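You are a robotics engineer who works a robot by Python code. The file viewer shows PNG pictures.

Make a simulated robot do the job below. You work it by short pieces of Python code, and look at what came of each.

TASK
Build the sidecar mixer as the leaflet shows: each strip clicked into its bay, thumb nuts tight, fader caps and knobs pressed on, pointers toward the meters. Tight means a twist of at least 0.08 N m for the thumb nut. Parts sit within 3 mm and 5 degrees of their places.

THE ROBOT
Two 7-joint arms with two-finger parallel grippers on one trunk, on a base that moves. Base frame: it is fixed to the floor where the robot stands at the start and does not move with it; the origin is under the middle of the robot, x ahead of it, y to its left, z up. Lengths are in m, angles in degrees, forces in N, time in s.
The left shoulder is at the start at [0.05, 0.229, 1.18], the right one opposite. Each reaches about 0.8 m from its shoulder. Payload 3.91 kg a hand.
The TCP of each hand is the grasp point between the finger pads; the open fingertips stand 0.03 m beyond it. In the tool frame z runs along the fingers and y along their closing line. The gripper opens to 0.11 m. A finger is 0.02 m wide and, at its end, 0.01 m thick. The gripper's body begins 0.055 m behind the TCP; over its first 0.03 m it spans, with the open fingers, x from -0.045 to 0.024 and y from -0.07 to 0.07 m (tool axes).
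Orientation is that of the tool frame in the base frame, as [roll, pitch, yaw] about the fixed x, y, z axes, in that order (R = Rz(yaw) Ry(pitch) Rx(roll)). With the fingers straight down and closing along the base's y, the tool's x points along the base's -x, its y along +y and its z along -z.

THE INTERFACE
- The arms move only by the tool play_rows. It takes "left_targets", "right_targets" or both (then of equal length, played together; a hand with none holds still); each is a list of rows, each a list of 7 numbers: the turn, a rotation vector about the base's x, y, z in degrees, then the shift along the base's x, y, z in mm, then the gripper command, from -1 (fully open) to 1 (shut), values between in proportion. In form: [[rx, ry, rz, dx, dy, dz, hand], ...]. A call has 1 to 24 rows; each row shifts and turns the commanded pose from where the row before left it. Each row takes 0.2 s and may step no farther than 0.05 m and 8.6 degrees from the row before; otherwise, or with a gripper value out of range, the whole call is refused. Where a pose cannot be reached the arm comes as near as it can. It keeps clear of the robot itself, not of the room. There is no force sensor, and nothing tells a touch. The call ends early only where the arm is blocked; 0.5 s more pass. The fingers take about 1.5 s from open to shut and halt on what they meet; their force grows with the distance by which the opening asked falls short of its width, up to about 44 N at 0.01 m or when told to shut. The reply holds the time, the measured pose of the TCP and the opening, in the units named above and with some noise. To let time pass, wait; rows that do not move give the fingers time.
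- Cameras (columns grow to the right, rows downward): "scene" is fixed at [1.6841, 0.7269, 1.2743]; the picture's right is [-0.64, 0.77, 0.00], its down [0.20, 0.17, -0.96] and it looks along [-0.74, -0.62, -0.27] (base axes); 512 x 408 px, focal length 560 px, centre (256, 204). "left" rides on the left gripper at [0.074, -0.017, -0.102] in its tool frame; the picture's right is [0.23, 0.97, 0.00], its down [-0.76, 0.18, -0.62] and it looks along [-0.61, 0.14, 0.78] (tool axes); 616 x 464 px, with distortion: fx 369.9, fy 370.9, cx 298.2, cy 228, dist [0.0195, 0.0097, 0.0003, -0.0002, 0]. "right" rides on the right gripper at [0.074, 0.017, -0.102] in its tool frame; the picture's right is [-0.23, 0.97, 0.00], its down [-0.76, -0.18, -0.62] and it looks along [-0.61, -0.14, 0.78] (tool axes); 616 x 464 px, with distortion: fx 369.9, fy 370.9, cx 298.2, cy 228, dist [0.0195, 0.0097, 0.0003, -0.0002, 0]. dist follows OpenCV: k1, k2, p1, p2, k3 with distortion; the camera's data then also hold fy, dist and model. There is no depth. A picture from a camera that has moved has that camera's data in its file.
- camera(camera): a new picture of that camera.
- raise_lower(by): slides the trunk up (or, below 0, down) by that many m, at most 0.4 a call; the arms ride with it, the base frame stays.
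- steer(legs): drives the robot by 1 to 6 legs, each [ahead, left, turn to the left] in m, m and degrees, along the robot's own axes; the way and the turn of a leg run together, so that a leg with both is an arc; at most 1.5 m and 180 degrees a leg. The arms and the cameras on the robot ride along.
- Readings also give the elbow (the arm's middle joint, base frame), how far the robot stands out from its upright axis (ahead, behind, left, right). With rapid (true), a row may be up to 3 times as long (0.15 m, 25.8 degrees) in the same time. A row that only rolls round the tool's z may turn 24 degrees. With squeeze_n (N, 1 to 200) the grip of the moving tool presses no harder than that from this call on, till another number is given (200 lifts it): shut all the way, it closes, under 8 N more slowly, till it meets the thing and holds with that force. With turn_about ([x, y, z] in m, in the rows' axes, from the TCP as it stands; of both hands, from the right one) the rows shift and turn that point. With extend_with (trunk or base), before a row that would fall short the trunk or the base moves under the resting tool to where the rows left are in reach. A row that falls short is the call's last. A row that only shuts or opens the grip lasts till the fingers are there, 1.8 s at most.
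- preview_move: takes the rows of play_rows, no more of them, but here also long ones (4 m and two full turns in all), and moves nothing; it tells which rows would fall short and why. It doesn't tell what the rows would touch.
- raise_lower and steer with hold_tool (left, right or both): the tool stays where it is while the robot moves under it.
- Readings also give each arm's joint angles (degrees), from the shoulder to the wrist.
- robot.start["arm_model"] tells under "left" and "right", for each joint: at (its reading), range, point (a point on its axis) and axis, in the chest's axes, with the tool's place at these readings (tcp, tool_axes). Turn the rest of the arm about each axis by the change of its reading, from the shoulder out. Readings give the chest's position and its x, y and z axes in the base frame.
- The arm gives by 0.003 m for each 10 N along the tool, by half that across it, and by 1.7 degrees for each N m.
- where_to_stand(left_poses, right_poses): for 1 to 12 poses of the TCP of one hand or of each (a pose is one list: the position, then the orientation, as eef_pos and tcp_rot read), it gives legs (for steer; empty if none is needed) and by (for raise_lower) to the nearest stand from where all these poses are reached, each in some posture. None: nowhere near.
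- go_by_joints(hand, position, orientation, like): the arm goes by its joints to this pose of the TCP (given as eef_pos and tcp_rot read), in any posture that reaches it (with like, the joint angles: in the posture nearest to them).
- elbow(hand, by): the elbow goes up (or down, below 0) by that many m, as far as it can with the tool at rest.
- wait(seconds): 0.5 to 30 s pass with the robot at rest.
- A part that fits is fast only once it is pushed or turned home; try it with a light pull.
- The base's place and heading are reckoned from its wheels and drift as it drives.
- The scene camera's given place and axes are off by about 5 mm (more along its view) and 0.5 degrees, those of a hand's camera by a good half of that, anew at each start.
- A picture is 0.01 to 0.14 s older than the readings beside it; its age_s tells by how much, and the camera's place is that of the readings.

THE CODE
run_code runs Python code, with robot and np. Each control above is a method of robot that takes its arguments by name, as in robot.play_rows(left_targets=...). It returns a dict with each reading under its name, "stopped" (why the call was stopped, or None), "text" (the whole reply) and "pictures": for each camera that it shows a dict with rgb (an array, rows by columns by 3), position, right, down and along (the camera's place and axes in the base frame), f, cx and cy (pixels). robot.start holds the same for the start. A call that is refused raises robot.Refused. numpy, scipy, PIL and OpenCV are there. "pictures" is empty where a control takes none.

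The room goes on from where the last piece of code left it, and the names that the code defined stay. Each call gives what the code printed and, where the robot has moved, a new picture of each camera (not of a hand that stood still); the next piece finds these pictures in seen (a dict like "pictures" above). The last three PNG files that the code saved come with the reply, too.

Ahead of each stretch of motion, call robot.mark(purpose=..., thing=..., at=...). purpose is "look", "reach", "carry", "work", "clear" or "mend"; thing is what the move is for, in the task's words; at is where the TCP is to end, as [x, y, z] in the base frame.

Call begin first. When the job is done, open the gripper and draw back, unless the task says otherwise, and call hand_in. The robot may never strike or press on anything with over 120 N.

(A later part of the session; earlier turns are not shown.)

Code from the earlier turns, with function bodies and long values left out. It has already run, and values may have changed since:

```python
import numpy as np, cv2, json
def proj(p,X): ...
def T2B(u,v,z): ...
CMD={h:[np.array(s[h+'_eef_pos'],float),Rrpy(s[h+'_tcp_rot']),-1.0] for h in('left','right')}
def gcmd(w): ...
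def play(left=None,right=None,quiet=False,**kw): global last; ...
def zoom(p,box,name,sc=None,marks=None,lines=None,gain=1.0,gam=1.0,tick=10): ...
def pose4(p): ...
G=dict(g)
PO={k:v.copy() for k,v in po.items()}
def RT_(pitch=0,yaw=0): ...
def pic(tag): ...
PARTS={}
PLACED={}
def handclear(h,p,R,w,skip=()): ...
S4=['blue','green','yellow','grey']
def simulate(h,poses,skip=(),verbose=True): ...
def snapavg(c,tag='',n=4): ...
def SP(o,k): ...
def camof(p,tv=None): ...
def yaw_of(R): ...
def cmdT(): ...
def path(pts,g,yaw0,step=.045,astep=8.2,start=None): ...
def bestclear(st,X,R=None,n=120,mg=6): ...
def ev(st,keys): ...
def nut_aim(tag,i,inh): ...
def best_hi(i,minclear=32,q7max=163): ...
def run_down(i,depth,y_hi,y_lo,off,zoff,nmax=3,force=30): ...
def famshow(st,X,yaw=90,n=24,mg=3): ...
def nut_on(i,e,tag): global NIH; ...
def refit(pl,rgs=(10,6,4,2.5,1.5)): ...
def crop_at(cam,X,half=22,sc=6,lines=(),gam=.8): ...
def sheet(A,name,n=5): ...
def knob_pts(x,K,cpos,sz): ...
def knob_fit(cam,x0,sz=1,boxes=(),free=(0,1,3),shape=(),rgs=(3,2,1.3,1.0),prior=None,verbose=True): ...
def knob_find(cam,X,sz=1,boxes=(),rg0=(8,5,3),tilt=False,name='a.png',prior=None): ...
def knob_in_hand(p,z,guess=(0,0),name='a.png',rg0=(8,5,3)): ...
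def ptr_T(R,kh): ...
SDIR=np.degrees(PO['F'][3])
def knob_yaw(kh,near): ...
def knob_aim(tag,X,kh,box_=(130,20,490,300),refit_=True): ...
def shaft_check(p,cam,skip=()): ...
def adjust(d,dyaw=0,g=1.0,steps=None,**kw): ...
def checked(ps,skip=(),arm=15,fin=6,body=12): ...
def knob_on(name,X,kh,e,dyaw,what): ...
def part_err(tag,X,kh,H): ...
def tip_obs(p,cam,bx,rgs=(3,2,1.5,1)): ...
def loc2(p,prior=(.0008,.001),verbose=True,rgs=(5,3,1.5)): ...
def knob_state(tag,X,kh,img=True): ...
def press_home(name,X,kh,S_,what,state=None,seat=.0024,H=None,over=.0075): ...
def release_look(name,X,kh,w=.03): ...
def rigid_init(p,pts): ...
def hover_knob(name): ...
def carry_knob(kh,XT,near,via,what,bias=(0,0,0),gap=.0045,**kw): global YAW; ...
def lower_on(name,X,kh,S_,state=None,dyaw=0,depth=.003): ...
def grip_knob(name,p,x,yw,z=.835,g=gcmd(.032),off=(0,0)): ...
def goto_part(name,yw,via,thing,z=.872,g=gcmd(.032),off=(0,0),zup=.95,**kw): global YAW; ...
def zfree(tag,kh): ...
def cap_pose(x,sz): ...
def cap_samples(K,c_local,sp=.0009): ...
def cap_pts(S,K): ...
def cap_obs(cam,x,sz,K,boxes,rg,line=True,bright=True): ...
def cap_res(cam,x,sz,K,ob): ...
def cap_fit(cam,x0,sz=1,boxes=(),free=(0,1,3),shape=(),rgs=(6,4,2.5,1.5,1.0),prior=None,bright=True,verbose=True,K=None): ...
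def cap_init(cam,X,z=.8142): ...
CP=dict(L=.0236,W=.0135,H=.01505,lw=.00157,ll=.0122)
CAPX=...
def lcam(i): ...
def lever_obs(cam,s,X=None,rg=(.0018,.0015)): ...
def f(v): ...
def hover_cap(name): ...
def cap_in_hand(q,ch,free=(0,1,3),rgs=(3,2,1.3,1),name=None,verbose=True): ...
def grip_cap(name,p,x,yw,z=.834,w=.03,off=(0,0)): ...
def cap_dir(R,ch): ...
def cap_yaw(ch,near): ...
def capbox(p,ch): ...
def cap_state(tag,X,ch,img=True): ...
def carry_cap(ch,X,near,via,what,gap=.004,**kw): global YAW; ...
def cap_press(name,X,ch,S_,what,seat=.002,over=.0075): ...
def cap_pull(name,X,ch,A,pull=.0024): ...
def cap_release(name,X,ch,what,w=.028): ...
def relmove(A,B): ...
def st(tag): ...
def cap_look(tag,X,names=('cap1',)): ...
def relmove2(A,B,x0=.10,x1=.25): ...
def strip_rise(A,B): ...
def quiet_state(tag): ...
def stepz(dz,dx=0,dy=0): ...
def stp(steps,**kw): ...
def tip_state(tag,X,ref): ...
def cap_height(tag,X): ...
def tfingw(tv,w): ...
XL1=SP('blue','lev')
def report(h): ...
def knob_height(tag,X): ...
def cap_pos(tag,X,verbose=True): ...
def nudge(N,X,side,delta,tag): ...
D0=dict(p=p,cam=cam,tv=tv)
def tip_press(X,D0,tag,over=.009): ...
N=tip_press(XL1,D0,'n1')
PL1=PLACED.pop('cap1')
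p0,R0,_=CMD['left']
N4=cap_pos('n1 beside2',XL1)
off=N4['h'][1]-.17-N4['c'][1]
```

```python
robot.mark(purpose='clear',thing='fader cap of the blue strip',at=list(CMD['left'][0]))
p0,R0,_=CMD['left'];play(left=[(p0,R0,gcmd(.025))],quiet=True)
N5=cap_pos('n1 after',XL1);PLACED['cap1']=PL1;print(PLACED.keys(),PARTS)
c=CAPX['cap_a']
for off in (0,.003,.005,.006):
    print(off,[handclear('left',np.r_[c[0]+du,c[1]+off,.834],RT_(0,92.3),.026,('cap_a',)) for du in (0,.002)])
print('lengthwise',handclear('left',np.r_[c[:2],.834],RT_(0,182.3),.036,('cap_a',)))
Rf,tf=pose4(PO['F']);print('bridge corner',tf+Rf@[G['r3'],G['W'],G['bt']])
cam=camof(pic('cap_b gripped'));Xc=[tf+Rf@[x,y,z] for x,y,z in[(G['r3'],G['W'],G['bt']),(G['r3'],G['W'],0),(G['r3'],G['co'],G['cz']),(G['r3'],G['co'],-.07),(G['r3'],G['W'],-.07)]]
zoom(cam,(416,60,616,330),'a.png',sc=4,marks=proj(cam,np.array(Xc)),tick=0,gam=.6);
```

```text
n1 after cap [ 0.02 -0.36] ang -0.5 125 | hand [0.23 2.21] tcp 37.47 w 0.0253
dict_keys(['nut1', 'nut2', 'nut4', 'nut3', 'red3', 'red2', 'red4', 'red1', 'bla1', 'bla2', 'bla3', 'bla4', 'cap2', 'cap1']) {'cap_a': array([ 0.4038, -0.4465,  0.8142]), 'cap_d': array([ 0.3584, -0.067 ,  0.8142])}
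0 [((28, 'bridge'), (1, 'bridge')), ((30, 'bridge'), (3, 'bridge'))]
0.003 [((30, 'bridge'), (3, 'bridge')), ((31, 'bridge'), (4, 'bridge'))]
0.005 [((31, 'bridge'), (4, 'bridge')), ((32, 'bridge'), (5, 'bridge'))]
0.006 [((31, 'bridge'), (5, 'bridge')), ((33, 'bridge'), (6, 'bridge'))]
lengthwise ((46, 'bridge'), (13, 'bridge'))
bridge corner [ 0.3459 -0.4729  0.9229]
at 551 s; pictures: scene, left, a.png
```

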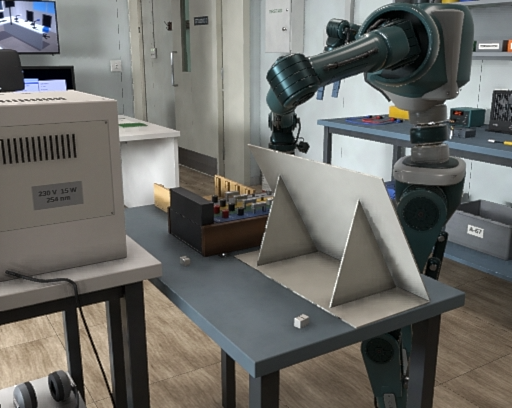

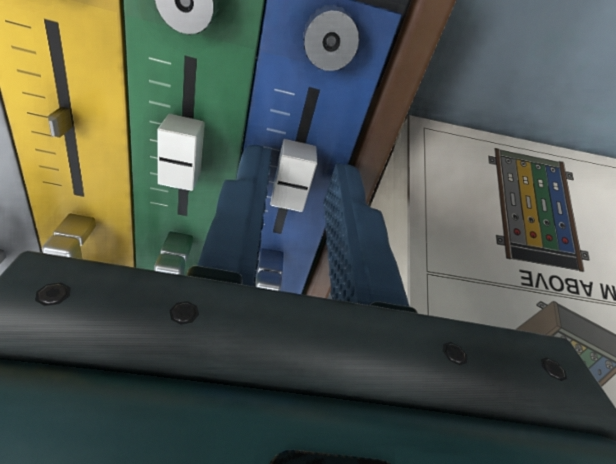

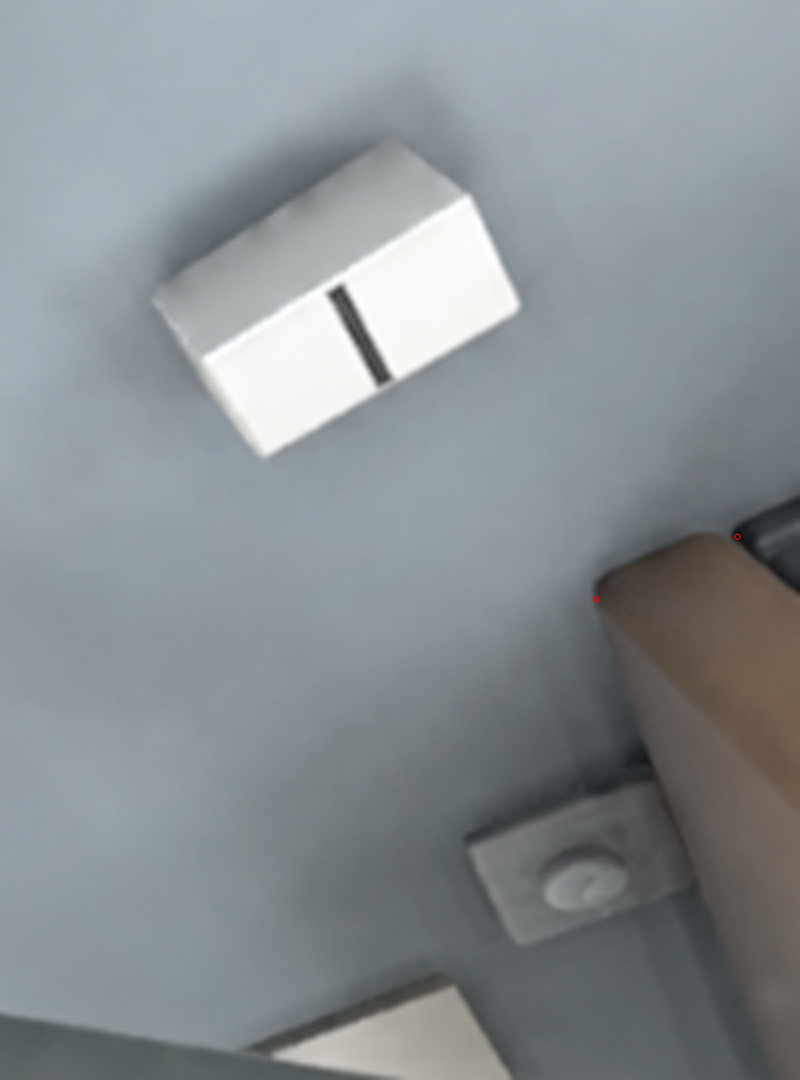

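```python
YAW=yaw_of(cmdT()[1]);t=cmdT()[0];c=CAPX['cap_d']
via=[(.16,-.53,.975,0.08),(.30,-.545,.995,.28),(.385,-.45,.99,.5),(.42,-.25,.95,.85),(.375,-.10,.915,1)]
for yw,w in ((191.8,.03),(101.8,.038)):
    g=gcmd(w);pts=[(t[0],t[1],.945,YAW,CMD['left'][2])]+[(*v[:3],YAW+(yw-YAW)*v[3]) for v in via]+[(c[0],c[1],.895,yw),(c[0],c[1],.872,yw),(c[0],c[1],.834,yw)]
    ps=path(pts,g,YAW);o=simulate('left',ps,skip=('cap_d',))
    for x in o[::2]+o[-1:]: print(x)
```

```text
sim: arm 32 fingers (13, 'cap1') body (50, 'leaflet') joint margin 7 ok True end [71, 96, -140, 69, -43, 31, 11] [ 0.191 -0.082  1.274]
(0, True, 85, (13, 'cap1'), (54, 'leaflet'), 16, [69, 64, -102, 128, -117, 73, -56], array([ 0.253, -0.245,  1.221]))
(2, True, 95, (44, 'handles'), (63, 'leaflet'), 25, [75, 63, -96, 119, -106, 77, -53], array([ 0.257, -0.253,  1.237]))
(4, True, 93, (55, 'handles'), (50, 'leaflet'), 34, [76, 64, -94, 110, -101, 77, -48], array([ 0.257, -0.247,  1.244]))
(6, True, 101, (38, 'bridge'), (57, 'leaflet'), 37, [77, 64, -92, 99, -98, 78, -44], array([ 0.257, -0.249,  1.247]))
(8, True, 110, (39, 'bridge'), (60, 'leaflet'), 37, [77, 66, -91, 92, -96, 78, -36], array([ 0.257, -0.239,  1.249]))
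(10, True, 118, (37, 'bridge'), (60, 'leaflet'), 38, [77, 71, -91, 89, -94, 77, -28], array([ 0.253, -0.214,  1.253]))
(12, True, 123, (37, 'bridge'), (79, 'leaflet'), 39, [76, 74, -90, 85, -93, 76, -19], array([ 0.248, -0.195,  1.256]))
(14, True, 113, (59, 'bridge'), (83, 'uv'), 42, [74, 80, -91, 86, -92, 73, -8], array([ 0.239, -0.165,  1.261]))
(16, True, 115, (97, 'bridge'), (56, 'uv'), 46, [72, 86, -92, 86, -90, 69, 2], array([ 0.227, -0.138,  1.267]))
(18, True, 121, (112, 'bench'), (67, 'uv'), 49, [70, 90, -94, 85, -87, 66, 12], array([ 0.215, -0.116,  1.274]))
(20, True, 119, (119, 'bench'), (119, 'leaflet'), 51, [68, 94, -96, 82, -84, 62, 20], array([ 0.205, -0.101,  1.28 ]))
(22, True, 105, (158, 'leaflet'), (111, 'leaflet'), 46, [65, 101, -101, 82, -79, 55, 27], array([ 0.183, -0.073,  1.295]))
(24, True, 82, (99, 'rib1'), (90, 'leaflet'), 37, [63, 107, -110, 80, -70, 47, 30], array([ 0.161, -0.051,  1.308]))
(26, True, 40, (68, 'rib1'), (62, 'rib1'), 16, [68, 101, -131, 72, -54, 35, 17], array([ 0.177, -0.066,  1.286]))
(27, True, 32, (63, 'rib1'), (54, 'rib1'), 7, [71, 96, -140, 69, -43, 31, 11], array([ 0.191, -0.082,  1.274]))
sim: arm 31 fingers (13, 'cap1') body (44, 'rib1') joint margin 5 ok True end [74, 97, -142, 69, -45, 31, -78] [ 0.19  -0.08   1.273]
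(0, True, 85, (13, 'cap1'), (54, 'leaflet'), 16, [69, 64, -102, 128, -117, 73, -56], array([ 0.253, -0.245,  1.221]))
(2, True, 96, (47, 'handles'), (59, 'leaflet'), 26, [76, 63, -96, 118, -105, 77, -60], array([ 0.257, -0.255,  1.24 ]))
(4, True, 97, (52, 'bridge'), (50, 'leaflet'), 38, [78, 65, -94, 103, -99, 77, -64], array([ 0.257, -0.247,  1.248]))
(6, True, 112, (38, 'bridge'), (62, 'leaflet'), 38, [78, 67, -92, 91, -95, 77, -65], array([ 0.256, -0.232,  1.252]))
(8, True, 120, (47, 'bridge'), (81, 'leaflet'), 40, [77, 75, -92, 85, -92, 75, -64], array([ 0.248, -0.194,  1.258]))
(10, True, 114, (112, 'bench'), (93, 'leaflet'), 45, [74, 85, -94, 86, -90, 70, -57], array([ 0.228, -0.14 ,  1.267]))
(12, True, 120, (104, 'bench'), (110, 'leaflet'), 50, [70, 93, -97, 83, -85, 63, -54], array([ 0.208, -0.104,  1.278]))
(14, True, 105, (137, 'leaflet'), (102, 'leaflet'), 44, [66, 101, -103, 82, -79, 56, -55], array([ 0.183, -0.072,  1.293]))
(16, True, 82, (87, 'rib1'), (82, 'leaflet'), 35, [65, 107, -112, 80, -71, 47, -59], array([ 0.16 , -0.05 ,  1.306]))
(18, True, 40, (47, 'rib1'), (52, 'rib1'), 15, [70, 102, -132, 72, -55, 35, -72], array([ 0.175, -0.064,  1.285]))
(19, True, 31, (39, 'rib1'), (44, 'rib1'), 5, [74, 97, -142, 69, -45, 31, -78], array([ 0.19 , -0.08 ,  1.273]))
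at 551 s; pictures: none, as the robot has not moved
```

```python
goto_part('cap_d',191.8,via,'fader cap',g=gcmd(.03),zup=.945,skip=('cap_d',))
p,x=hover_cap('cap_d');o=simulate('left',path([(x[0],x[1],.834,YAW)],gcmd(.03),YAW,step=.012),skip=('cap_d',))
```

```text
27 rows
sim: arm 47 fingers (13, 'cap1') body (50, 'leaflet') joint margin 16 ok True end [66, 104, -126, 75, -58, 37, 20] [ 0.168 -0.057  1.294]
at grip (28, True, 32, (63, 'rib1'), (55, 'rib1'), 7, [71, 97, -140, 69, -44, 31, 12], array([ 0.191, -0.082,  1.274]))
left t 557.1 T [ 0.3607 -0.0672  0.874 ] err mm [ 2.1 -1.   2. ] open 0.0305 q [64.7, 104.2, -123.9, 74.6, -57.9, 38.0, 19.8] elbowT [ 0.169 -0.057  1.296] stop None
cap [359.76 -66.5  814.2 ] ang 12.3 tilt [0. 0.] {} n [112  24   4] med px 0.21
moved [1.4 0.5]
sim: arm 32 fingers (64, 'rib1') body (56, 'rib1') joint margin 8 ok True end [69, 96, -139, 68, -42, 31, 10] [ 0.191 -0.085  1.272]
at 557 s; pictures: scene, left, a.png
```

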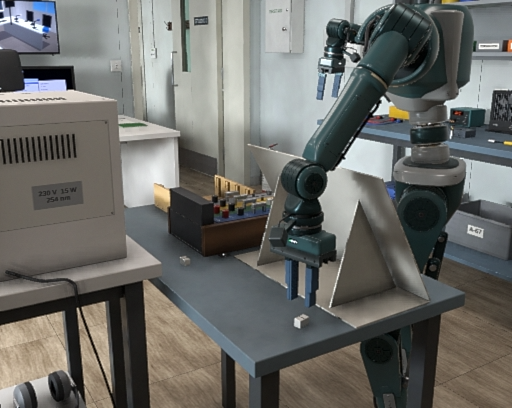

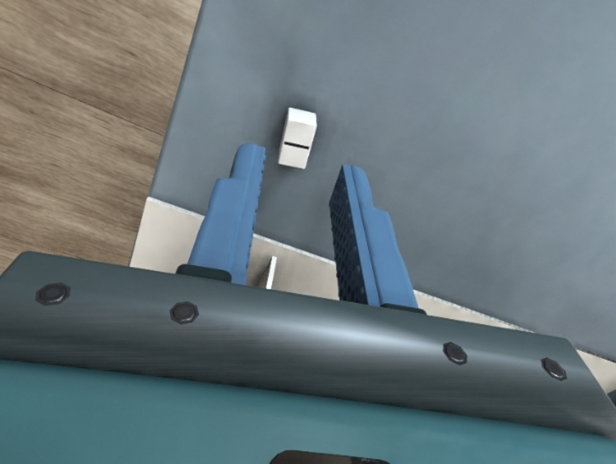

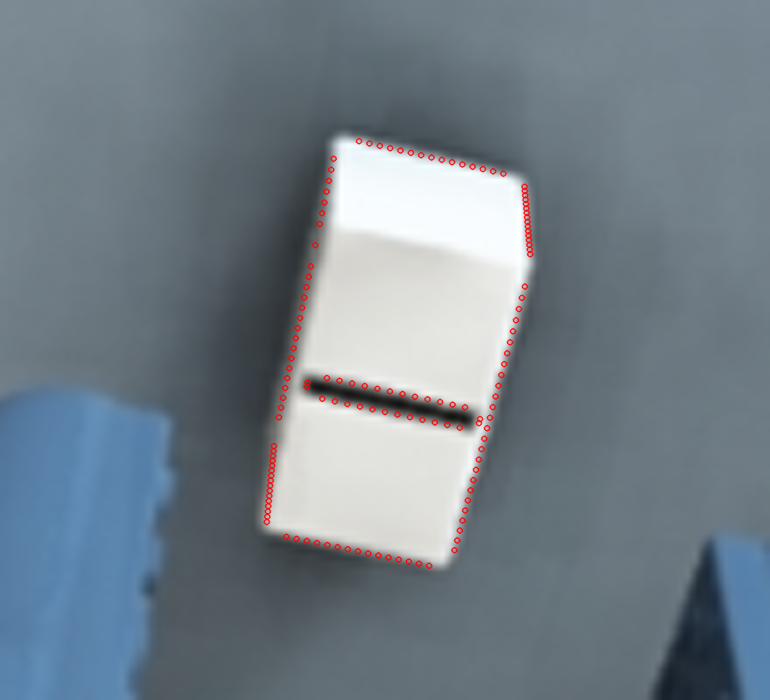

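```python
CH=grip_cap('cap_d',p,x,192.3,z=.834);print(CH)
```

```text
sim: arm 31 fingers (63, 'rib1') body (54, 'rib1') joint margin 8 ok True end [69, 96, -139, 68, -42, 31, 10] [ 0.192 -0.085  1.272]
left t 558.9 T [ 0.3583 -0.0689  0.8327] err mm [-0.6 -2.5  0.3] open 0.0131 q [65.2, 95.1, -136.1, 68.3, -40.8, 30.5, 10.6] elbowT [ 0.197 -0.089  1.276] stop None
expected in hand [ 2.   -2.01 18.54] w 0.0131
cap [ 1.29 -0.06 18.54] ang 0.5 tilt [0. 0.] {} n [73 24  2] med px 0.10
cap [ 1.12  0.02 18.84] ang 0.5 tilt [0. 0.] {} n [66 24  2] med px 0.11
cap [ 1.27 -0.09 18.54] ang 0.2 tilt [-0.6  0.3] {} n [73 24  2] med px 0.11
[ 0.0013 -0.0001  0.0185  0.008   0.      0.    ]
at 559 s; pictures: scene, left, c.png
```

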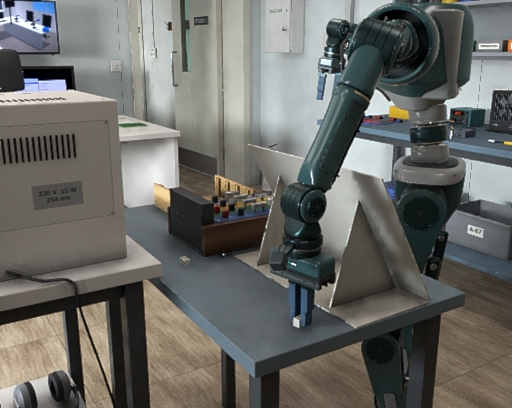

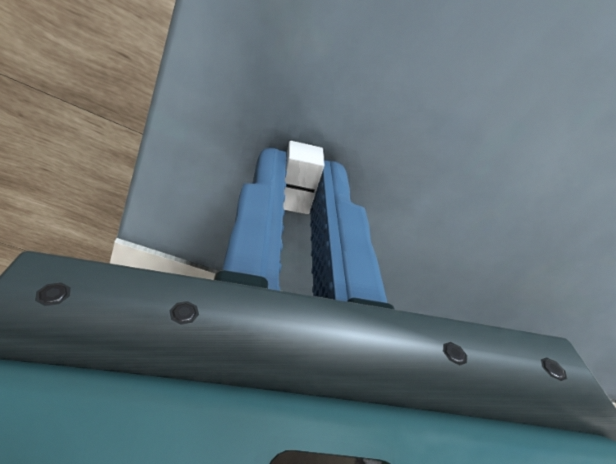

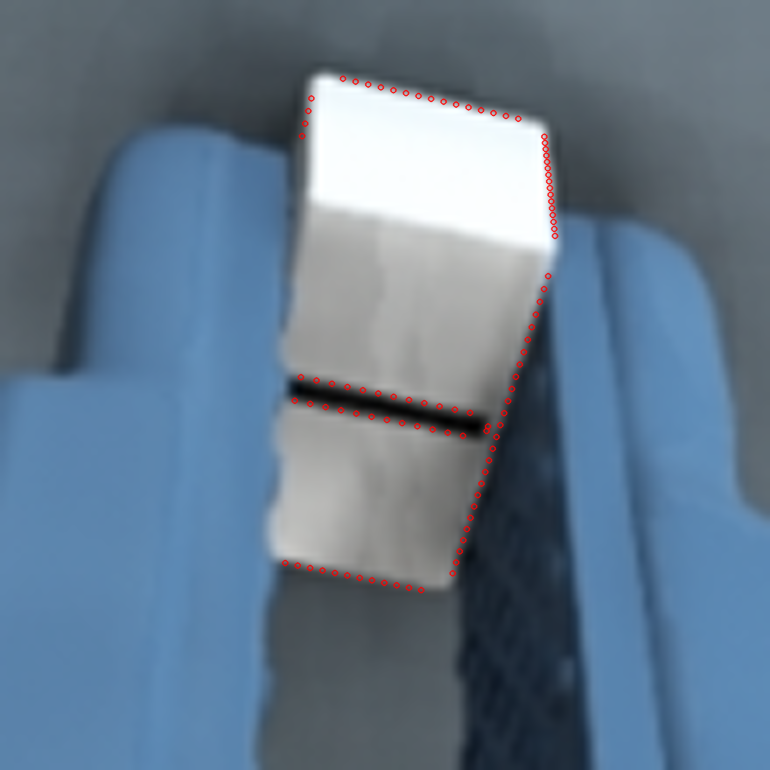

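```python
YAW=yaw_of(cmdT()[1]);YAW+=360*(YAW<0);print(YAW);XL=SP('yellow','lev')
carry_cap(CH,XL,180,[(.385,-.14,.925,0),(.405,-.30,.965,.2),(.38,-.46,.99,.5),(.30,-.56,.995,.8),(.19,-.585,.975,1)],'fader cap to the yellow strip',gap=.0025)
S_=cap_state('cap3 hover',XL,CH)
```

```text
192.3
yaw 179.3155881968388 20
sim: arm 40 fingers (21, 'cap2') body (60, 'uv') joint margin 17 ok True end [64, 47, -90, 110, -114, 78, 121] [ 0.239 -0.326  1.18 ]
left t 563.4 T [ 0.1013 -0.5867  0.9231] err mm [-1.2 -2.3  1.3] open 0.0131 q [60.9, 46.5, -86.3, 110.2, -115.1, 80.7, 120.0] elbowT [ 0.238 -0.323  1.171] stop None
cap3 hover e [-0.73 -2.75  3.86] ang -0.2 | if on axis: above plate 17.49 in hand [ 2.52 -0.41 16.43] | seen at [ 1.24 -0.11 18.54] tcp 48.97 vis-cmd [-0.72 -2.81  1.35  0.03 -0.06 -0.22] vis-meas [-0.32 -0.27  0.03] 
   levers seen off [('grey', [-0.29, 0.13], 141)]
at 563 s; pictures: scene, left, a.png
```

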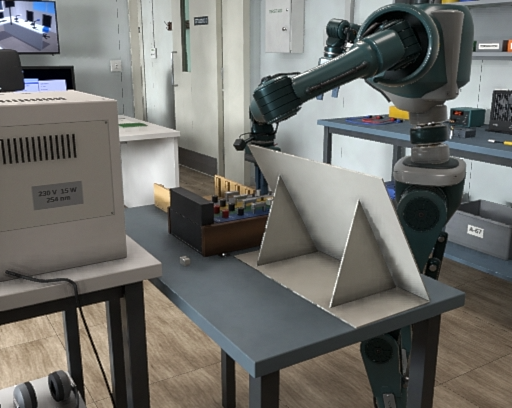

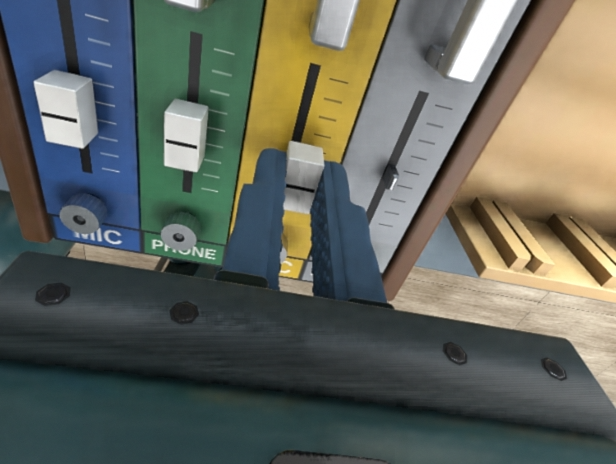

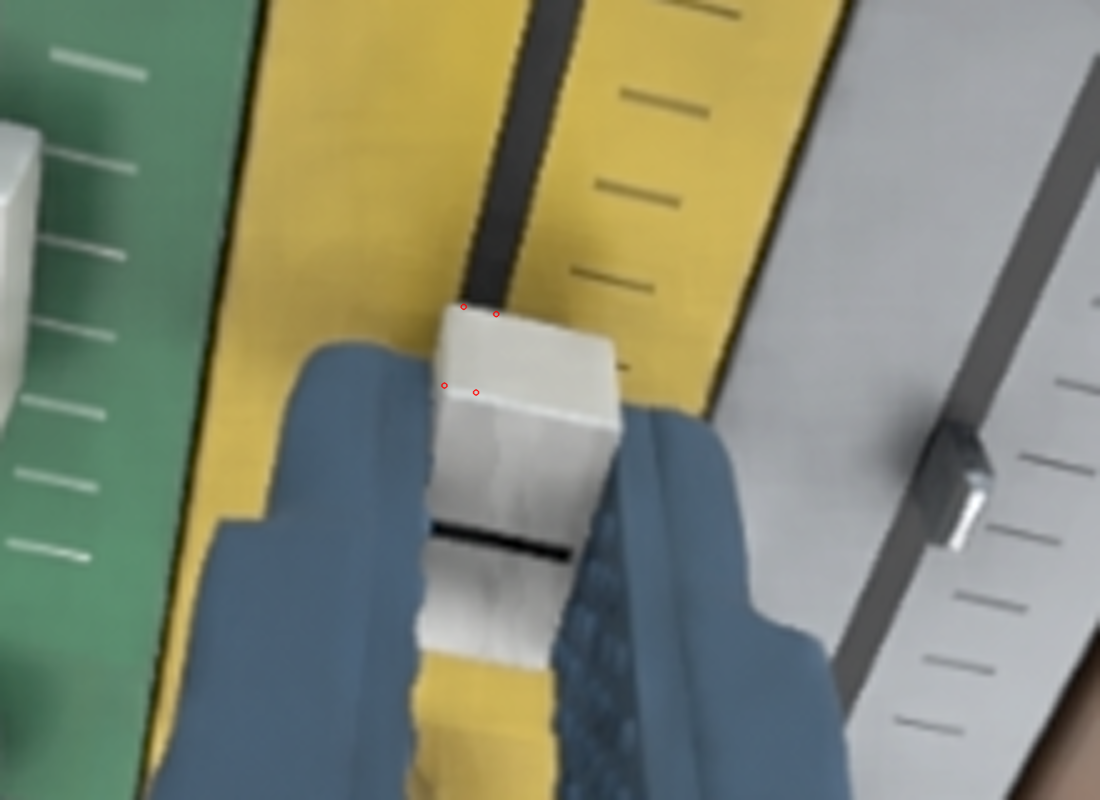

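```python
import inspect
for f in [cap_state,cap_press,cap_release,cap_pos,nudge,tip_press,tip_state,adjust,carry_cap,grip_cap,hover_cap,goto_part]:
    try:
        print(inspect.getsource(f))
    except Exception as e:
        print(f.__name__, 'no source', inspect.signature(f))
print(S_)
print(XL,CH,YAW,cmdT())
```

```text
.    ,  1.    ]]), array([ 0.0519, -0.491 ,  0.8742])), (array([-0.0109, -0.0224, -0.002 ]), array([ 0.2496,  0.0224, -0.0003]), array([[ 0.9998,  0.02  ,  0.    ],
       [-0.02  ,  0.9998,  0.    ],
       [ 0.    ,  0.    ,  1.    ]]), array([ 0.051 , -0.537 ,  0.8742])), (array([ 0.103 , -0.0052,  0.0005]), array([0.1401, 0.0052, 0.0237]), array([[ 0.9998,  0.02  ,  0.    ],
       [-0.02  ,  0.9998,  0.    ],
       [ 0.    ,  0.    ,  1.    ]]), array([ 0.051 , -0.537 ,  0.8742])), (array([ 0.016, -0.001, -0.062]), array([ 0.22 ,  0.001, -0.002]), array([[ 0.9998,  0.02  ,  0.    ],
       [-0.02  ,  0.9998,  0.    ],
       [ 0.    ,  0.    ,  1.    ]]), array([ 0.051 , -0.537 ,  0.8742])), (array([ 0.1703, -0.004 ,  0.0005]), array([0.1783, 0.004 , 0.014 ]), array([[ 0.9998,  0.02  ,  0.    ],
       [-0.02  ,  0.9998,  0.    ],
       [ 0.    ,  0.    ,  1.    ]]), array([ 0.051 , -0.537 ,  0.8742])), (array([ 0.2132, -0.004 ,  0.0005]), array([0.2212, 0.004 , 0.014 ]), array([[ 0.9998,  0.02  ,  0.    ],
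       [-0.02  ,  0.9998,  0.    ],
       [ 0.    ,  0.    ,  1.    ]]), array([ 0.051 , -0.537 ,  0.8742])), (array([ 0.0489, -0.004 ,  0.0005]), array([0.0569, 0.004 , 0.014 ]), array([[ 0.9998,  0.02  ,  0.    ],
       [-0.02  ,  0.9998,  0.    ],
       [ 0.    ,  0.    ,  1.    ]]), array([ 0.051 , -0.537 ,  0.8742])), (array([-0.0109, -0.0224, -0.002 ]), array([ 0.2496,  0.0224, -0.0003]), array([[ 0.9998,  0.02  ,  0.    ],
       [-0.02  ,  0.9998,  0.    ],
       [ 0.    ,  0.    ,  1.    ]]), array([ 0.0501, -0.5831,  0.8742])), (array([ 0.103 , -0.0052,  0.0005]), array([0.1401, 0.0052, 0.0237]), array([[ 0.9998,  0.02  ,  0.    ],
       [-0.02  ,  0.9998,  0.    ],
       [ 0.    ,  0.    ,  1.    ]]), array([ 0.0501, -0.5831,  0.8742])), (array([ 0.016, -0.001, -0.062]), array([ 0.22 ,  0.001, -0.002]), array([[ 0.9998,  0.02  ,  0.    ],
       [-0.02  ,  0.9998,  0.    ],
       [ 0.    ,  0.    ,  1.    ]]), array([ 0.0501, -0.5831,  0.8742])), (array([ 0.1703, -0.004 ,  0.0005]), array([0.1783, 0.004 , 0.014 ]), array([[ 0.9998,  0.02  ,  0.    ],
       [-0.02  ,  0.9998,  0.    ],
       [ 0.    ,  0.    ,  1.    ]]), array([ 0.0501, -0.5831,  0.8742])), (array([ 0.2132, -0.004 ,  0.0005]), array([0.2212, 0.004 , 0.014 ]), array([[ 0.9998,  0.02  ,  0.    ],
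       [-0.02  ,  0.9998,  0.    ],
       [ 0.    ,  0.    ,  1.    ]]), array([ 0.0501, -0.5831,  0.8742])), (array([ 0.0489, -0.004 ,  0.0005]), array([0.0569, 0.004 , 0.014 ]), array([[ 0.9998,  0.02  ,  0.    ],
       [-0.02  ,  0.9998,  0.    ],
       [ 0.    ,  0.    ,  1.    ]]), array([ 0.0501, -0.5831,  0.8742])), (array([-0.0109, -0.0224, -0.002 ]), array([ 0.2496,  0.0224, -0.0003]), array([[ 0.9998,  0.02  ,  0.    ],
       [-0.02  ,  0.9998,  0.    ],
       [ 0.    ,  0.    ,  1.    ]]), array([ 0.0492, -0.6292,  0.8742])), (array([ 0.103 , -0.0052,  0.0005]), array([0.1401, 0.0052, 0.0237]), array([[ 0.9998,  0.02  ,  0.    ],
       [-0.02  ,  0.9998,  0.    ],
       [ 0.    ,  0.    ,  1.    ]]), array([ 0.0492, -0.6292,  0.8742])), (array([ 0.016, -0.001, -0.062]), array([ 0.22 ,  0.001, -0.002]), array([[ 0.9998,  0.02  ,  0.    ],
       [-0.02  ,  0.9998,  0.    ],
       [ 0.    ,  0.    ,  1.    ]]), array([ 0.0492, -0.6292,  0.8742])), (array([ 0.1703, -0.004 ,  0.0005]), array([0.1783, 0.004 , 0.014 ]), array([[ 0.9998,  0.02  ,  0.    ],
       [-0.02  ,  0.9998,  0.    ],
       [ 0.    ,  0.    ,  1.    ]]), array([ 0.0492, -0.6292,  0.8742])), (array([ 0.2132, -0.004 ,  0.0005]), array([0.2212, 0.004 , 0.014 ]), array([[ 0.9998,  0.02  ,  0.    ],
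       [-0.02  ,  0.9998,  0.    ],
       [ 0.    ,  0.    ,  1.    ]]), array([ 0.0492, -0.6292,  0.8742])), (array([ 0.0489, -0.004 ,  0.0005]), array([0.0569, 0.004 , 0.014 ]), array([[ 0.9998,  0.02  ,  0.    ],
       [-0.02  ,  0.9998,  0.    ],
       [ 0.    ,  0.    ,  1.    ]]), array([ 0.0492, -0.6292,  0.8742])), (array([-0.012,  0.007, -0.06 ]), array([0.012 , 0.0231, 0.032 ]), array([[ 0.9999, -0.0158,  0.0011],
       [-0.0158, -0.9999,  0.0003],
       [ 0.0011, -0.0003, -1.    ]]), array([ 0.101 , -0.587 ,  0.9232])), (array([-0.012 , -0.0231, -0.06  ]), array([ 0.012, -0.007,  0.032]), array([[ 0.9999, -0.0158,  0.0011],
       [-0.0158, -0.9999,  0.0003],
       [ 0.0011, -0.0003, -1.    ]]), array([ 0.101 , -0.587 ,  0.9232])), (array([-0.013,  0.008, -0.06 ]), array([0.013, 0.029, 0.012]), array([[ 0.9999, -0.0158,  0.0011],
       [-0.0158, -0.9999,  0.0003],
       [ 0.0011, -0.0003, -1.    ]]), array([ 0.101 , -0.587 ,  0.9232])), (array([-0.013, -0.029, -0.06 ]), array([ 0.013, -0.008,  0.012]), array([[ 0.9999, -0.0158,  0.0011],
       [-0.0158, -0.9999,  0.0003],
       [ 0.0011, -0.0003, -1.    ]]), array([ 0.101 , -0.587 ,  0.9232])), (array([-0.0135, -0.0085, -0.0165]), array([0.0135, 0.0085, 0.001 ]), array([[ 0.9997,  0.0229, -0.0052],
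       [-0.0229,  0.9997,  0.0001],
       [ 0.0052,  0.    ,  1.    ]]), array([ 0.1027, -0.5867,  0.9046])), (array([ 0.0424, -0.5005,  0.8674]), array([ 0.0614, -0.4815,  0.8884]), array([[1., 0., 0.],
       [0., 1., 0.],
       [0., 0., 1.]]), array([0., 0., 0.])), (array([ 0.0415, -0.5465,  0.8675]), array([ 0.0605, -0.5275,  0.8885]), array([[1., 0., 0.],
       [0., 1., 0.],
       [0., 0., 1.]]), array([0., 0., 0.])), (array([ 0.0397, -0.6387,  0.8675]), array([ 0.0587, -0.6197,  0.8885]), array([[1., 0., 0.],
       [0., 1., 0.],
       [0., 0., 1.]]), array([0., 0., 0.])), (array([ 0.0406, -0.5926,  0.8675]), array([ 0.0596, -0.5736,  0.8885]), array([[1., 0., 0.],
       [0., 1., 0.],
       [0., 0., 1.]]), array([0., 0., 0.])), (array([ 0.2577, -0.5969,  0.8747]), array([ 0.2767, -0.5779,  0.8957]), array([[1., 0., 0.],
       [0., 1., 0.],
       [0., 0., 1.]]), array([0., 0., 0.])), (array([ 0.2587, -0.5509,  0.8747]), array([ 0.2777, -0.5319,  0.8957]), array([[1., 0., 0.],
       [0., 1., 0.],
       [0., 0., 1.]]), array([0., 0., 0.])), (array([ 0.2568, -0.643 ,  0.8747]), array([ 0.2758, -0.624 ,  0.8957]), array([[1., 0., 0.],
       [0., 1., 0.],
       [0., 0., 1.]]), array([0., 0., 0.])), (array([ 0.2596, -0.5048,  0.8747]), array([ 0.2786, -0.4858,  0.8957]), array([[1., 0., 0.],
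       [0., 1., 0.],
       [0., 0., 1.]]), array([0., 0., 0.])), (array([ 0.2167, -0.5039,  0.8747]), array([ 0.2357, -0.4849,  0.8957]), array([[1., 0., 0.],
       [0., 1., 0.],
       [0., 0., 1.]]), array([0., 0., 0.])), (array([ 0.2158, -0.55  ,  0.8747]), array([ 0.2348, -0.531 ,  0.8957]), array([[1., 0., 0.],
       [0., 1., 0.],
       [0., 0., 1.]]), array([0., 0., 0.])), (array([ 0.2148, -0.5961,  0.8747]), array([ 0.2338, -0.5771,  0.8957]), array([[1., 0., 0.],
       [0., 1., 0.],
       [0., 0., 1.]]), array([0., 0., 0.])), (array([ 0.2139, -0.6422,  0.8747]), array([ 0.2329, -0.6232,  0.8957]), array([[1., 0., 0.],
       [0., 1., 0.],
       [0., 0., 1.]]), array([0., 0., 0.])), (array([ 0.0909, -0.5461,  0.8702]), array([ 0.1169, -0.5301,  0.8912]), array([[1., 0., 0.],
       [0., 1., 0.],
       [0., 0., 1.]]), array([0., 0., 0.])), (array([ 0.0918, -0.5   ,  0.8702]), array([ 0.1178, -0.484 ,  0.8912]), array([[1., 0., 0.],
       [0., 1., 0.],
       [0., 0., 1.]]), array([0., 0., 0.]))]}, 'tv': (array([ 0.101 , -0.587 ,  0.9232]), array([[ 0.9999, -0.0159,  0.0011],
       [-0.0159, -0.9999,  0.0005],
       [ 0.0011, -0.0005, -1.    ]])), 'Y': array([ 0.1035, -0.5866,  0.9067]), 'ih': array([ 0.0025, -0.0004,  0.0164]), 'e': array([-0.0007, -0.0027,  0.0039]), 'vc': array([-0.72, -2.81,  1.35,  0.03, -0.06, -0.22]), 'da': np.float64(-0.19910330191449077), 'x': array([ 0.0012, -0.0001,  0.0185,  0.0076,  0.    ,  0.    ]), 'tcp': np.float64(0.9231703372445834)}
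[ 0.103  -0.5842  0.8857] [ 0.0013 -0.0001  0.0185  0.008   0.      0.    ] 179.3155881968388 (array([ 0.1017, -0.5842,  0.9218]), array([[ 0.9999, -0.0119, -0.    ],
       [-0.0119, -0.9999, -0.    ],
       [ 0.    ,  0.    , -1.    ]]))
at 563 s; pictures: none, as the robot has not moved
```

```python
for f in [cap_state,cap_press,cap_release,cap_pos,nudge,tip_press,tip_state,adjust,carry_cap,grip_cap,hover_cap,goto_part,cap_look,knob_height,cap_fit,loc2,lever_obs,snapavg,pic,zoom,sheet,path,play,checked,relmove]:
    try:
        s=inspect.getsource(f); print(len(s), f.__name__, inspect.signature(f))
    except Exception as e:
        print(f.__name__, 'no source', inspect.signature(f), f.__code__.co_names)
print(S_.keys())
print(XL,CH,YAW,cmdT()[0])
```

```text
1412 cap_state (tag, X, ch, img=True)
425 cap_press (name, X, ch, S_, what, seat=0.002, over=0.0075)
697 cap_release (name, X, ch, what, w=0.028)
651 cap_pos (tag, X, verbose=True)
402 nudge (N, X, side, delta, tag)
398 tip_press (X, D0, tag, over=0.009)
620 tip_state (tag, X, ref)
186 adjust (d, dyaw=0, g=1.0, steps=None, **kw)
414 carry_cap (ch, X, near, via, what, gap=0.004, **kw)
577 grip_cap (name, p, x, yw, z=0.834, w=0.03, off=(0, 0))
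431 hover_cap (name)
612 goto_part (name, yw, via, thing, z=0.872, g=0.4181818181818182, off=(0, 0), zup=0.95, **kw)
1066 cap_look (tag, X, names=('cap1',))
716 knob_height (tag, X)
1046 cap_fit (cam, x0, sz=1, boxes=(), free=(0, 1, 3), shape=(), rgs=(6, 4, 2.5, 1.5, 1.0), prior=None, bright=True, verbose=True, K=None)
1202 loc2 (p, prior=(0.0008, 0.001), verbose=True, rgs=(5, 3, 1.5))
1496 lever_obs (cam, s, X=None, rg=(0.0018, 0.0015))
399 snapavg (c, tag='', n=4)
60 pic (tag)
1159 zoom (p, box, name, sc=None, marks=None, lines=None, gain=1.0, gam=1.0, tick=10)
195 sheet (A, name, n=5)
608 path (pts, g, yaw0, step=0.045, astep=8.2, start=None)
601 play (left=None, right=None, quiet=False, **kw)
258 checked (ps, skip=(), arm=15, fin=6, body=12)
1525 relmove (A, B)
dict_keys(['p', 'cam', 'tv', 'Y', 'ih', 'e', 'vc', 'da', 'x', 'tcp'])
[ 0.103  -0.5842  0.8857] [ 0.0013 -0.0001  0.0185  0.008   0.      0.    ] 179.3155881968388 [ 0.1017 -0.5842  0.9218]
at 563 s; pictures: none, as the robot has not moved
```

```python
adjust(None,steps=[(.0004,.0024,-.002)],quiet=True)
S_=cap_state('cap3 hover2',XL,CH)
```

```text
cap3 hover2 e [ 0.65 -0.83  2.1 ] ang -0.2 | if on axis: above plate 12.94 in hand [ 0.82 -0.01 19.22] | seen at [ 1.23 -0.1  18.54] tcp 47.21 vis-cmd [ 0.24 -3.31  1.59  0.06 -0.11 -0.22] vis-meas [-0.87 -0.2  -0.63] 
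   levers seen off [('grey', [0.03, 0.14], 146)]
at 564 s; pictures: scene, a.png
```

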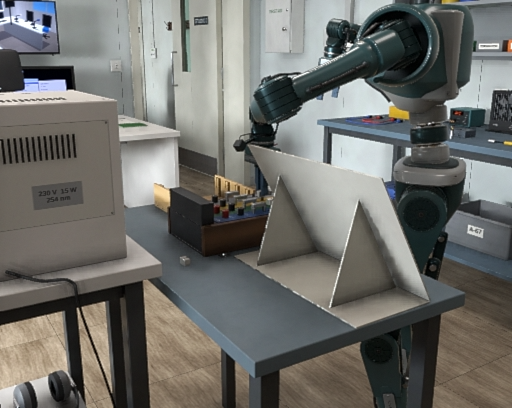

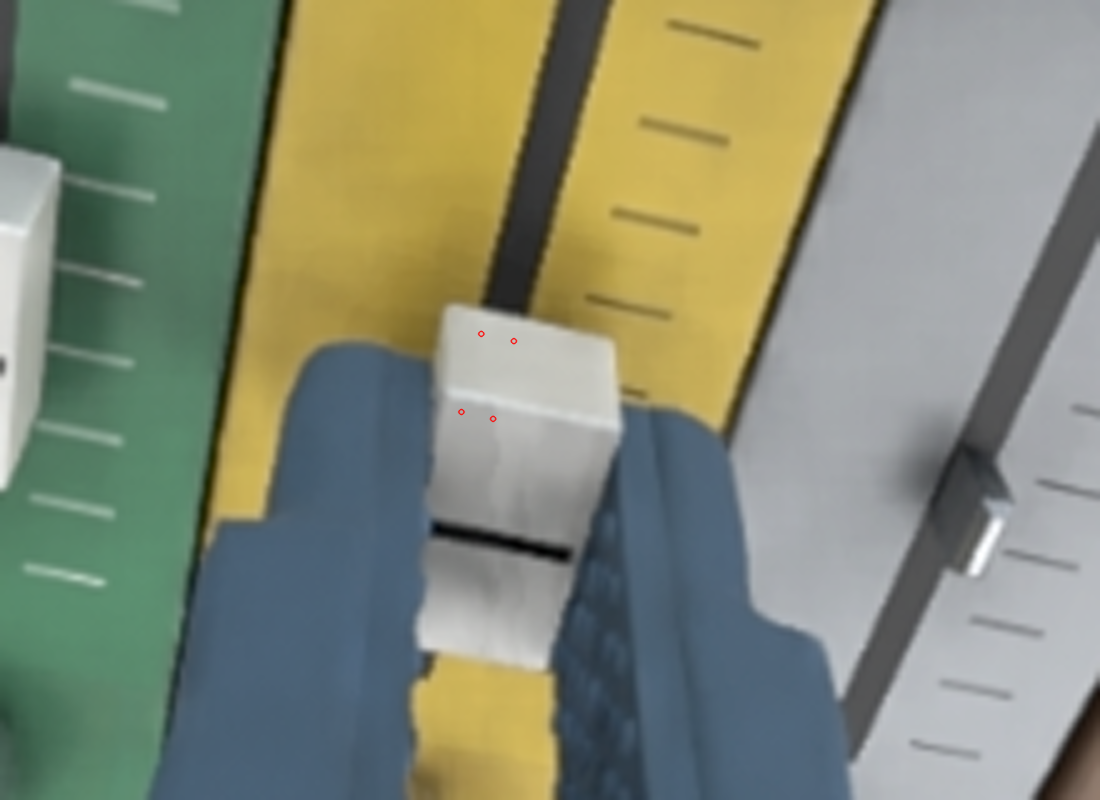

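```python
dx,dy=-.0005,.00095
adjust(None,steps=[(dx,dy,-.0005),(dx,dy,-(.0021+.0033))],quiet=True)
S1=S_;S_=cap_state('cap3 on',XL,CH)
```

```text
cap3 on e [ 0.44  0.45 -2.47] ang -0.1 | if on axis: above plate 8.14 in hand [ 0.67  0.03 19.46] | seen at [ 1.24 -0.11 18.54] tcp 42.65 vis-cmd [ 0.71 -2.92  2.43 -0.06  0.19 -0.2 ] vis-meas [-0.64  0.39 -0.39] 
   levers seen off [('grey', [0.51, -0.04], 158)]
at 565 s; pictures: scene, left, a.png
```

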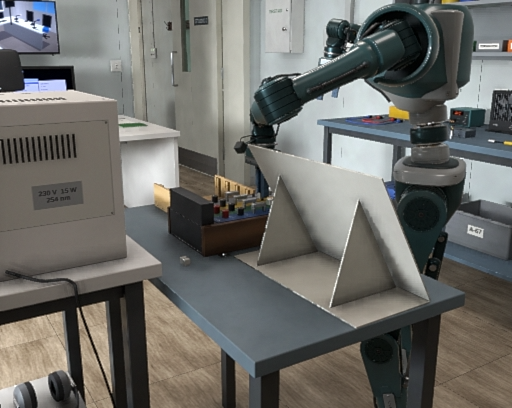

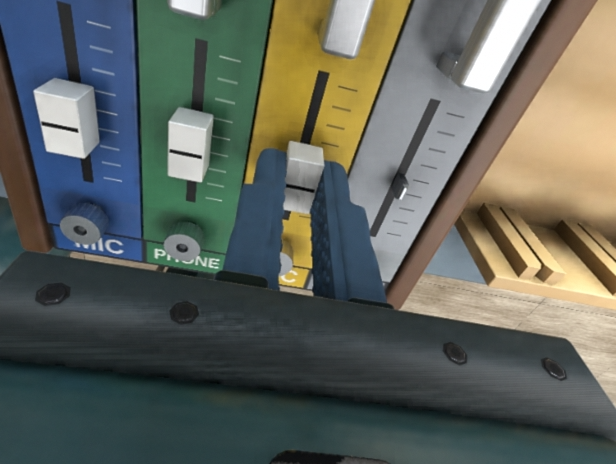

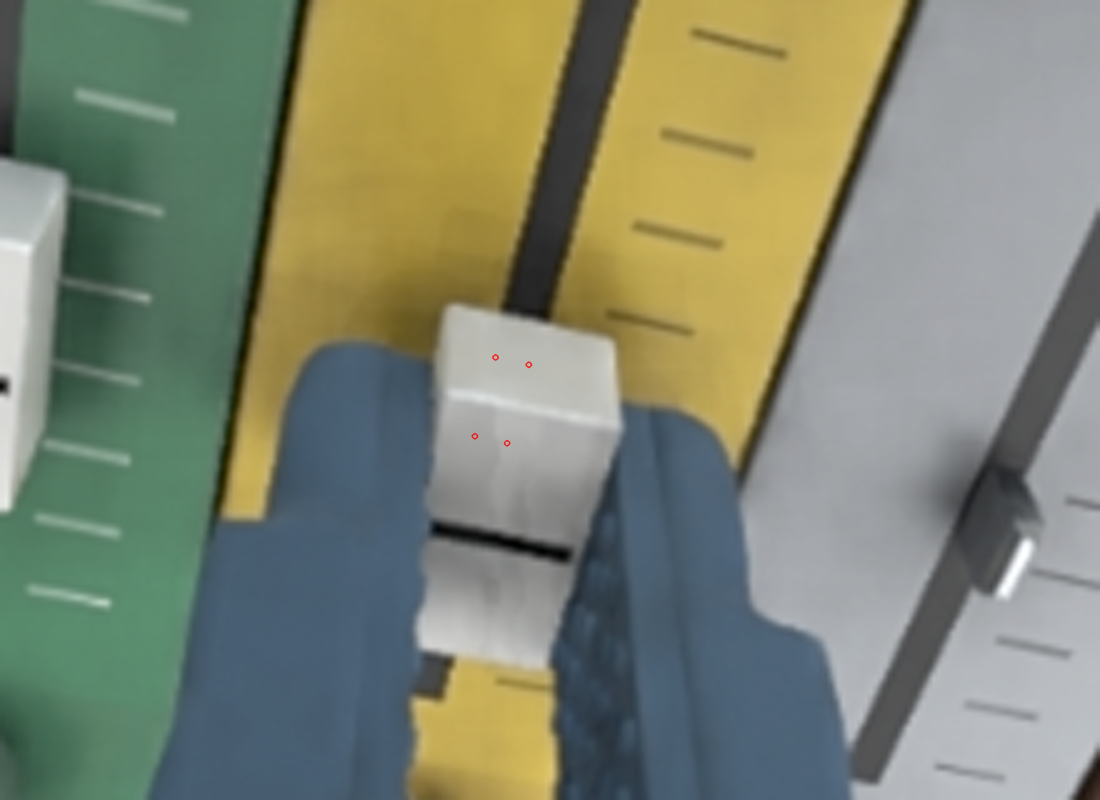

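```python
A=cap_press('cap3',XL,CH,S_,'fader cap',seat=.0008,over=.008)
```

```text
cap3 pressed e [  0.19   0.41 -10.46] ang -0.2 | if on axis: above plate 0.59 in hand [ 0.94 -0.05 19.01] | seen at [ 1.23 -0.12 18.54] tcp 34.66 vis-cmd [ 0.38 -2.94 10.7  -0.1   0.07 -0.27] vis-meas [ 0.31 -0.25 -0.18] 
   levers seen off [('grey', [-0.24, 0.11], 156)]
bottom above plate 1.07, load about 28 N
at 566 s; pictures: scene, left, a.png
```

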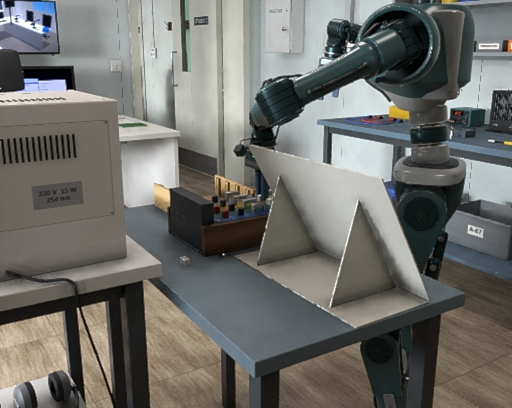

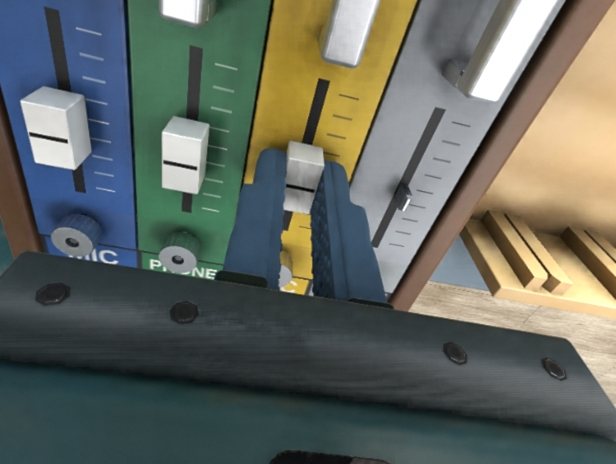

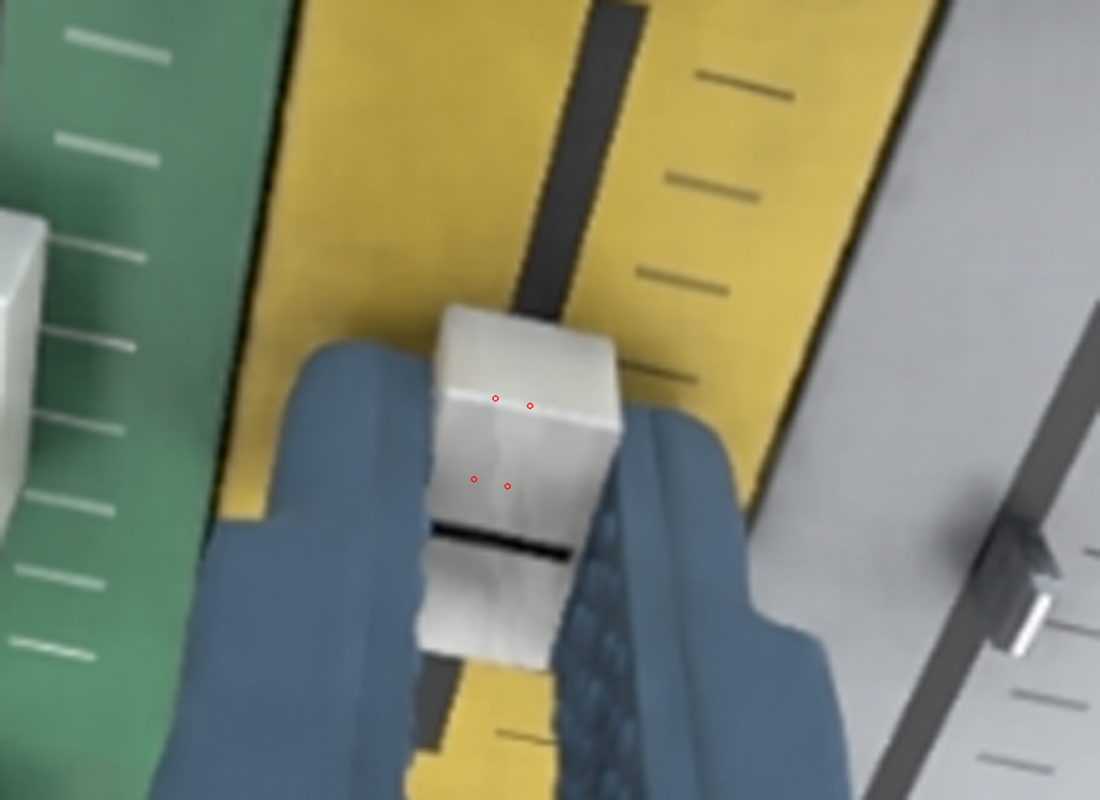

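```python
p0,R0,_=CMD['left'];up=(A['load']-1.7)/1000
robot.mark(purpose='clear',thing='fader cap',at=list(p0+[0,0,up]))
p1=p0+[0,0,up]
play(left=[(p1,R0,1.0),(p1,R0,gcmd(.022))],quiet=True)
N=cap_pos('cap3 released',XL)
zoom(N['cam'],(245,130,355,240),'b.png',sc=7,marks=N['uv'],tick=0);
```

```text
cap3 released cap [-0.39 -0.  ] ang -0.8 134 | hand [-1.35  1.22] tcp 30.50 w 0.0221
at 566 s; pictures: scene, left, b.png
```

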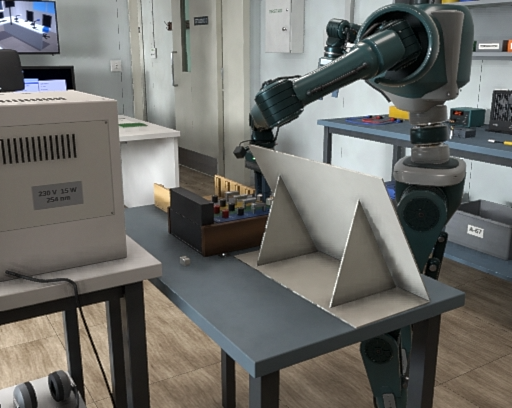

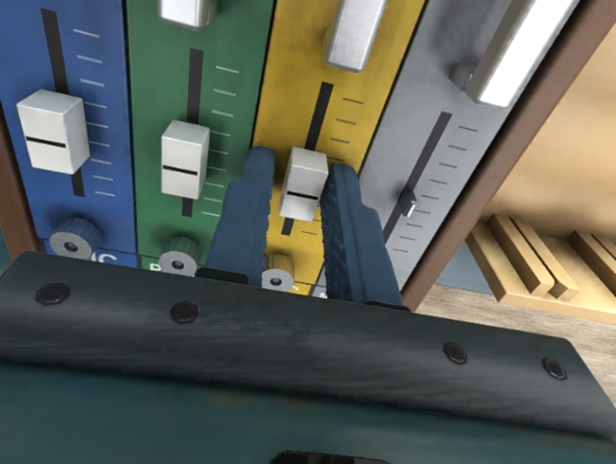

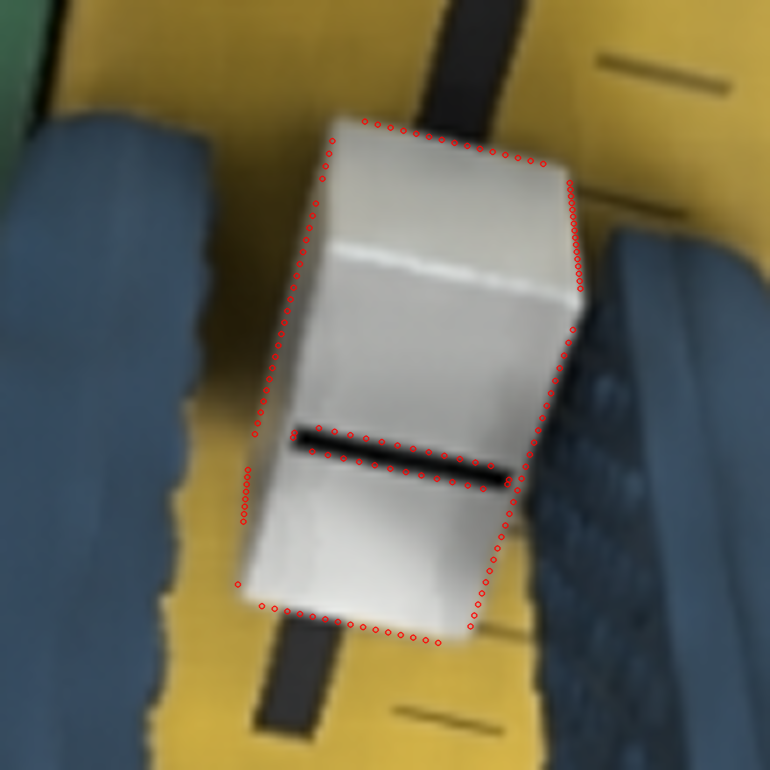

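```python
robot.mark(purpose='work',thing='try the fader cap',at=list(CMD['left'][0]+[0,0,.004]))
adjust([0,0,.004],g=gcmd(.022),quiet=True)
N=cap_pos('cap3 raised',XL)
off=N['h'][1]-.17-N['c'][1];print(off)
if abs(off)>.45:
    M=nudge(N,XL,-np.sign(off),.4,'cap3 nudge')
```

```text
cap3 raised cap [-0.37 -0.01] ang -0.8 126 | hand [-0.48  0.34] tcp 34.34 w 0.0221
0.17650568687843995
at 567 s; pictures: scene, left
```

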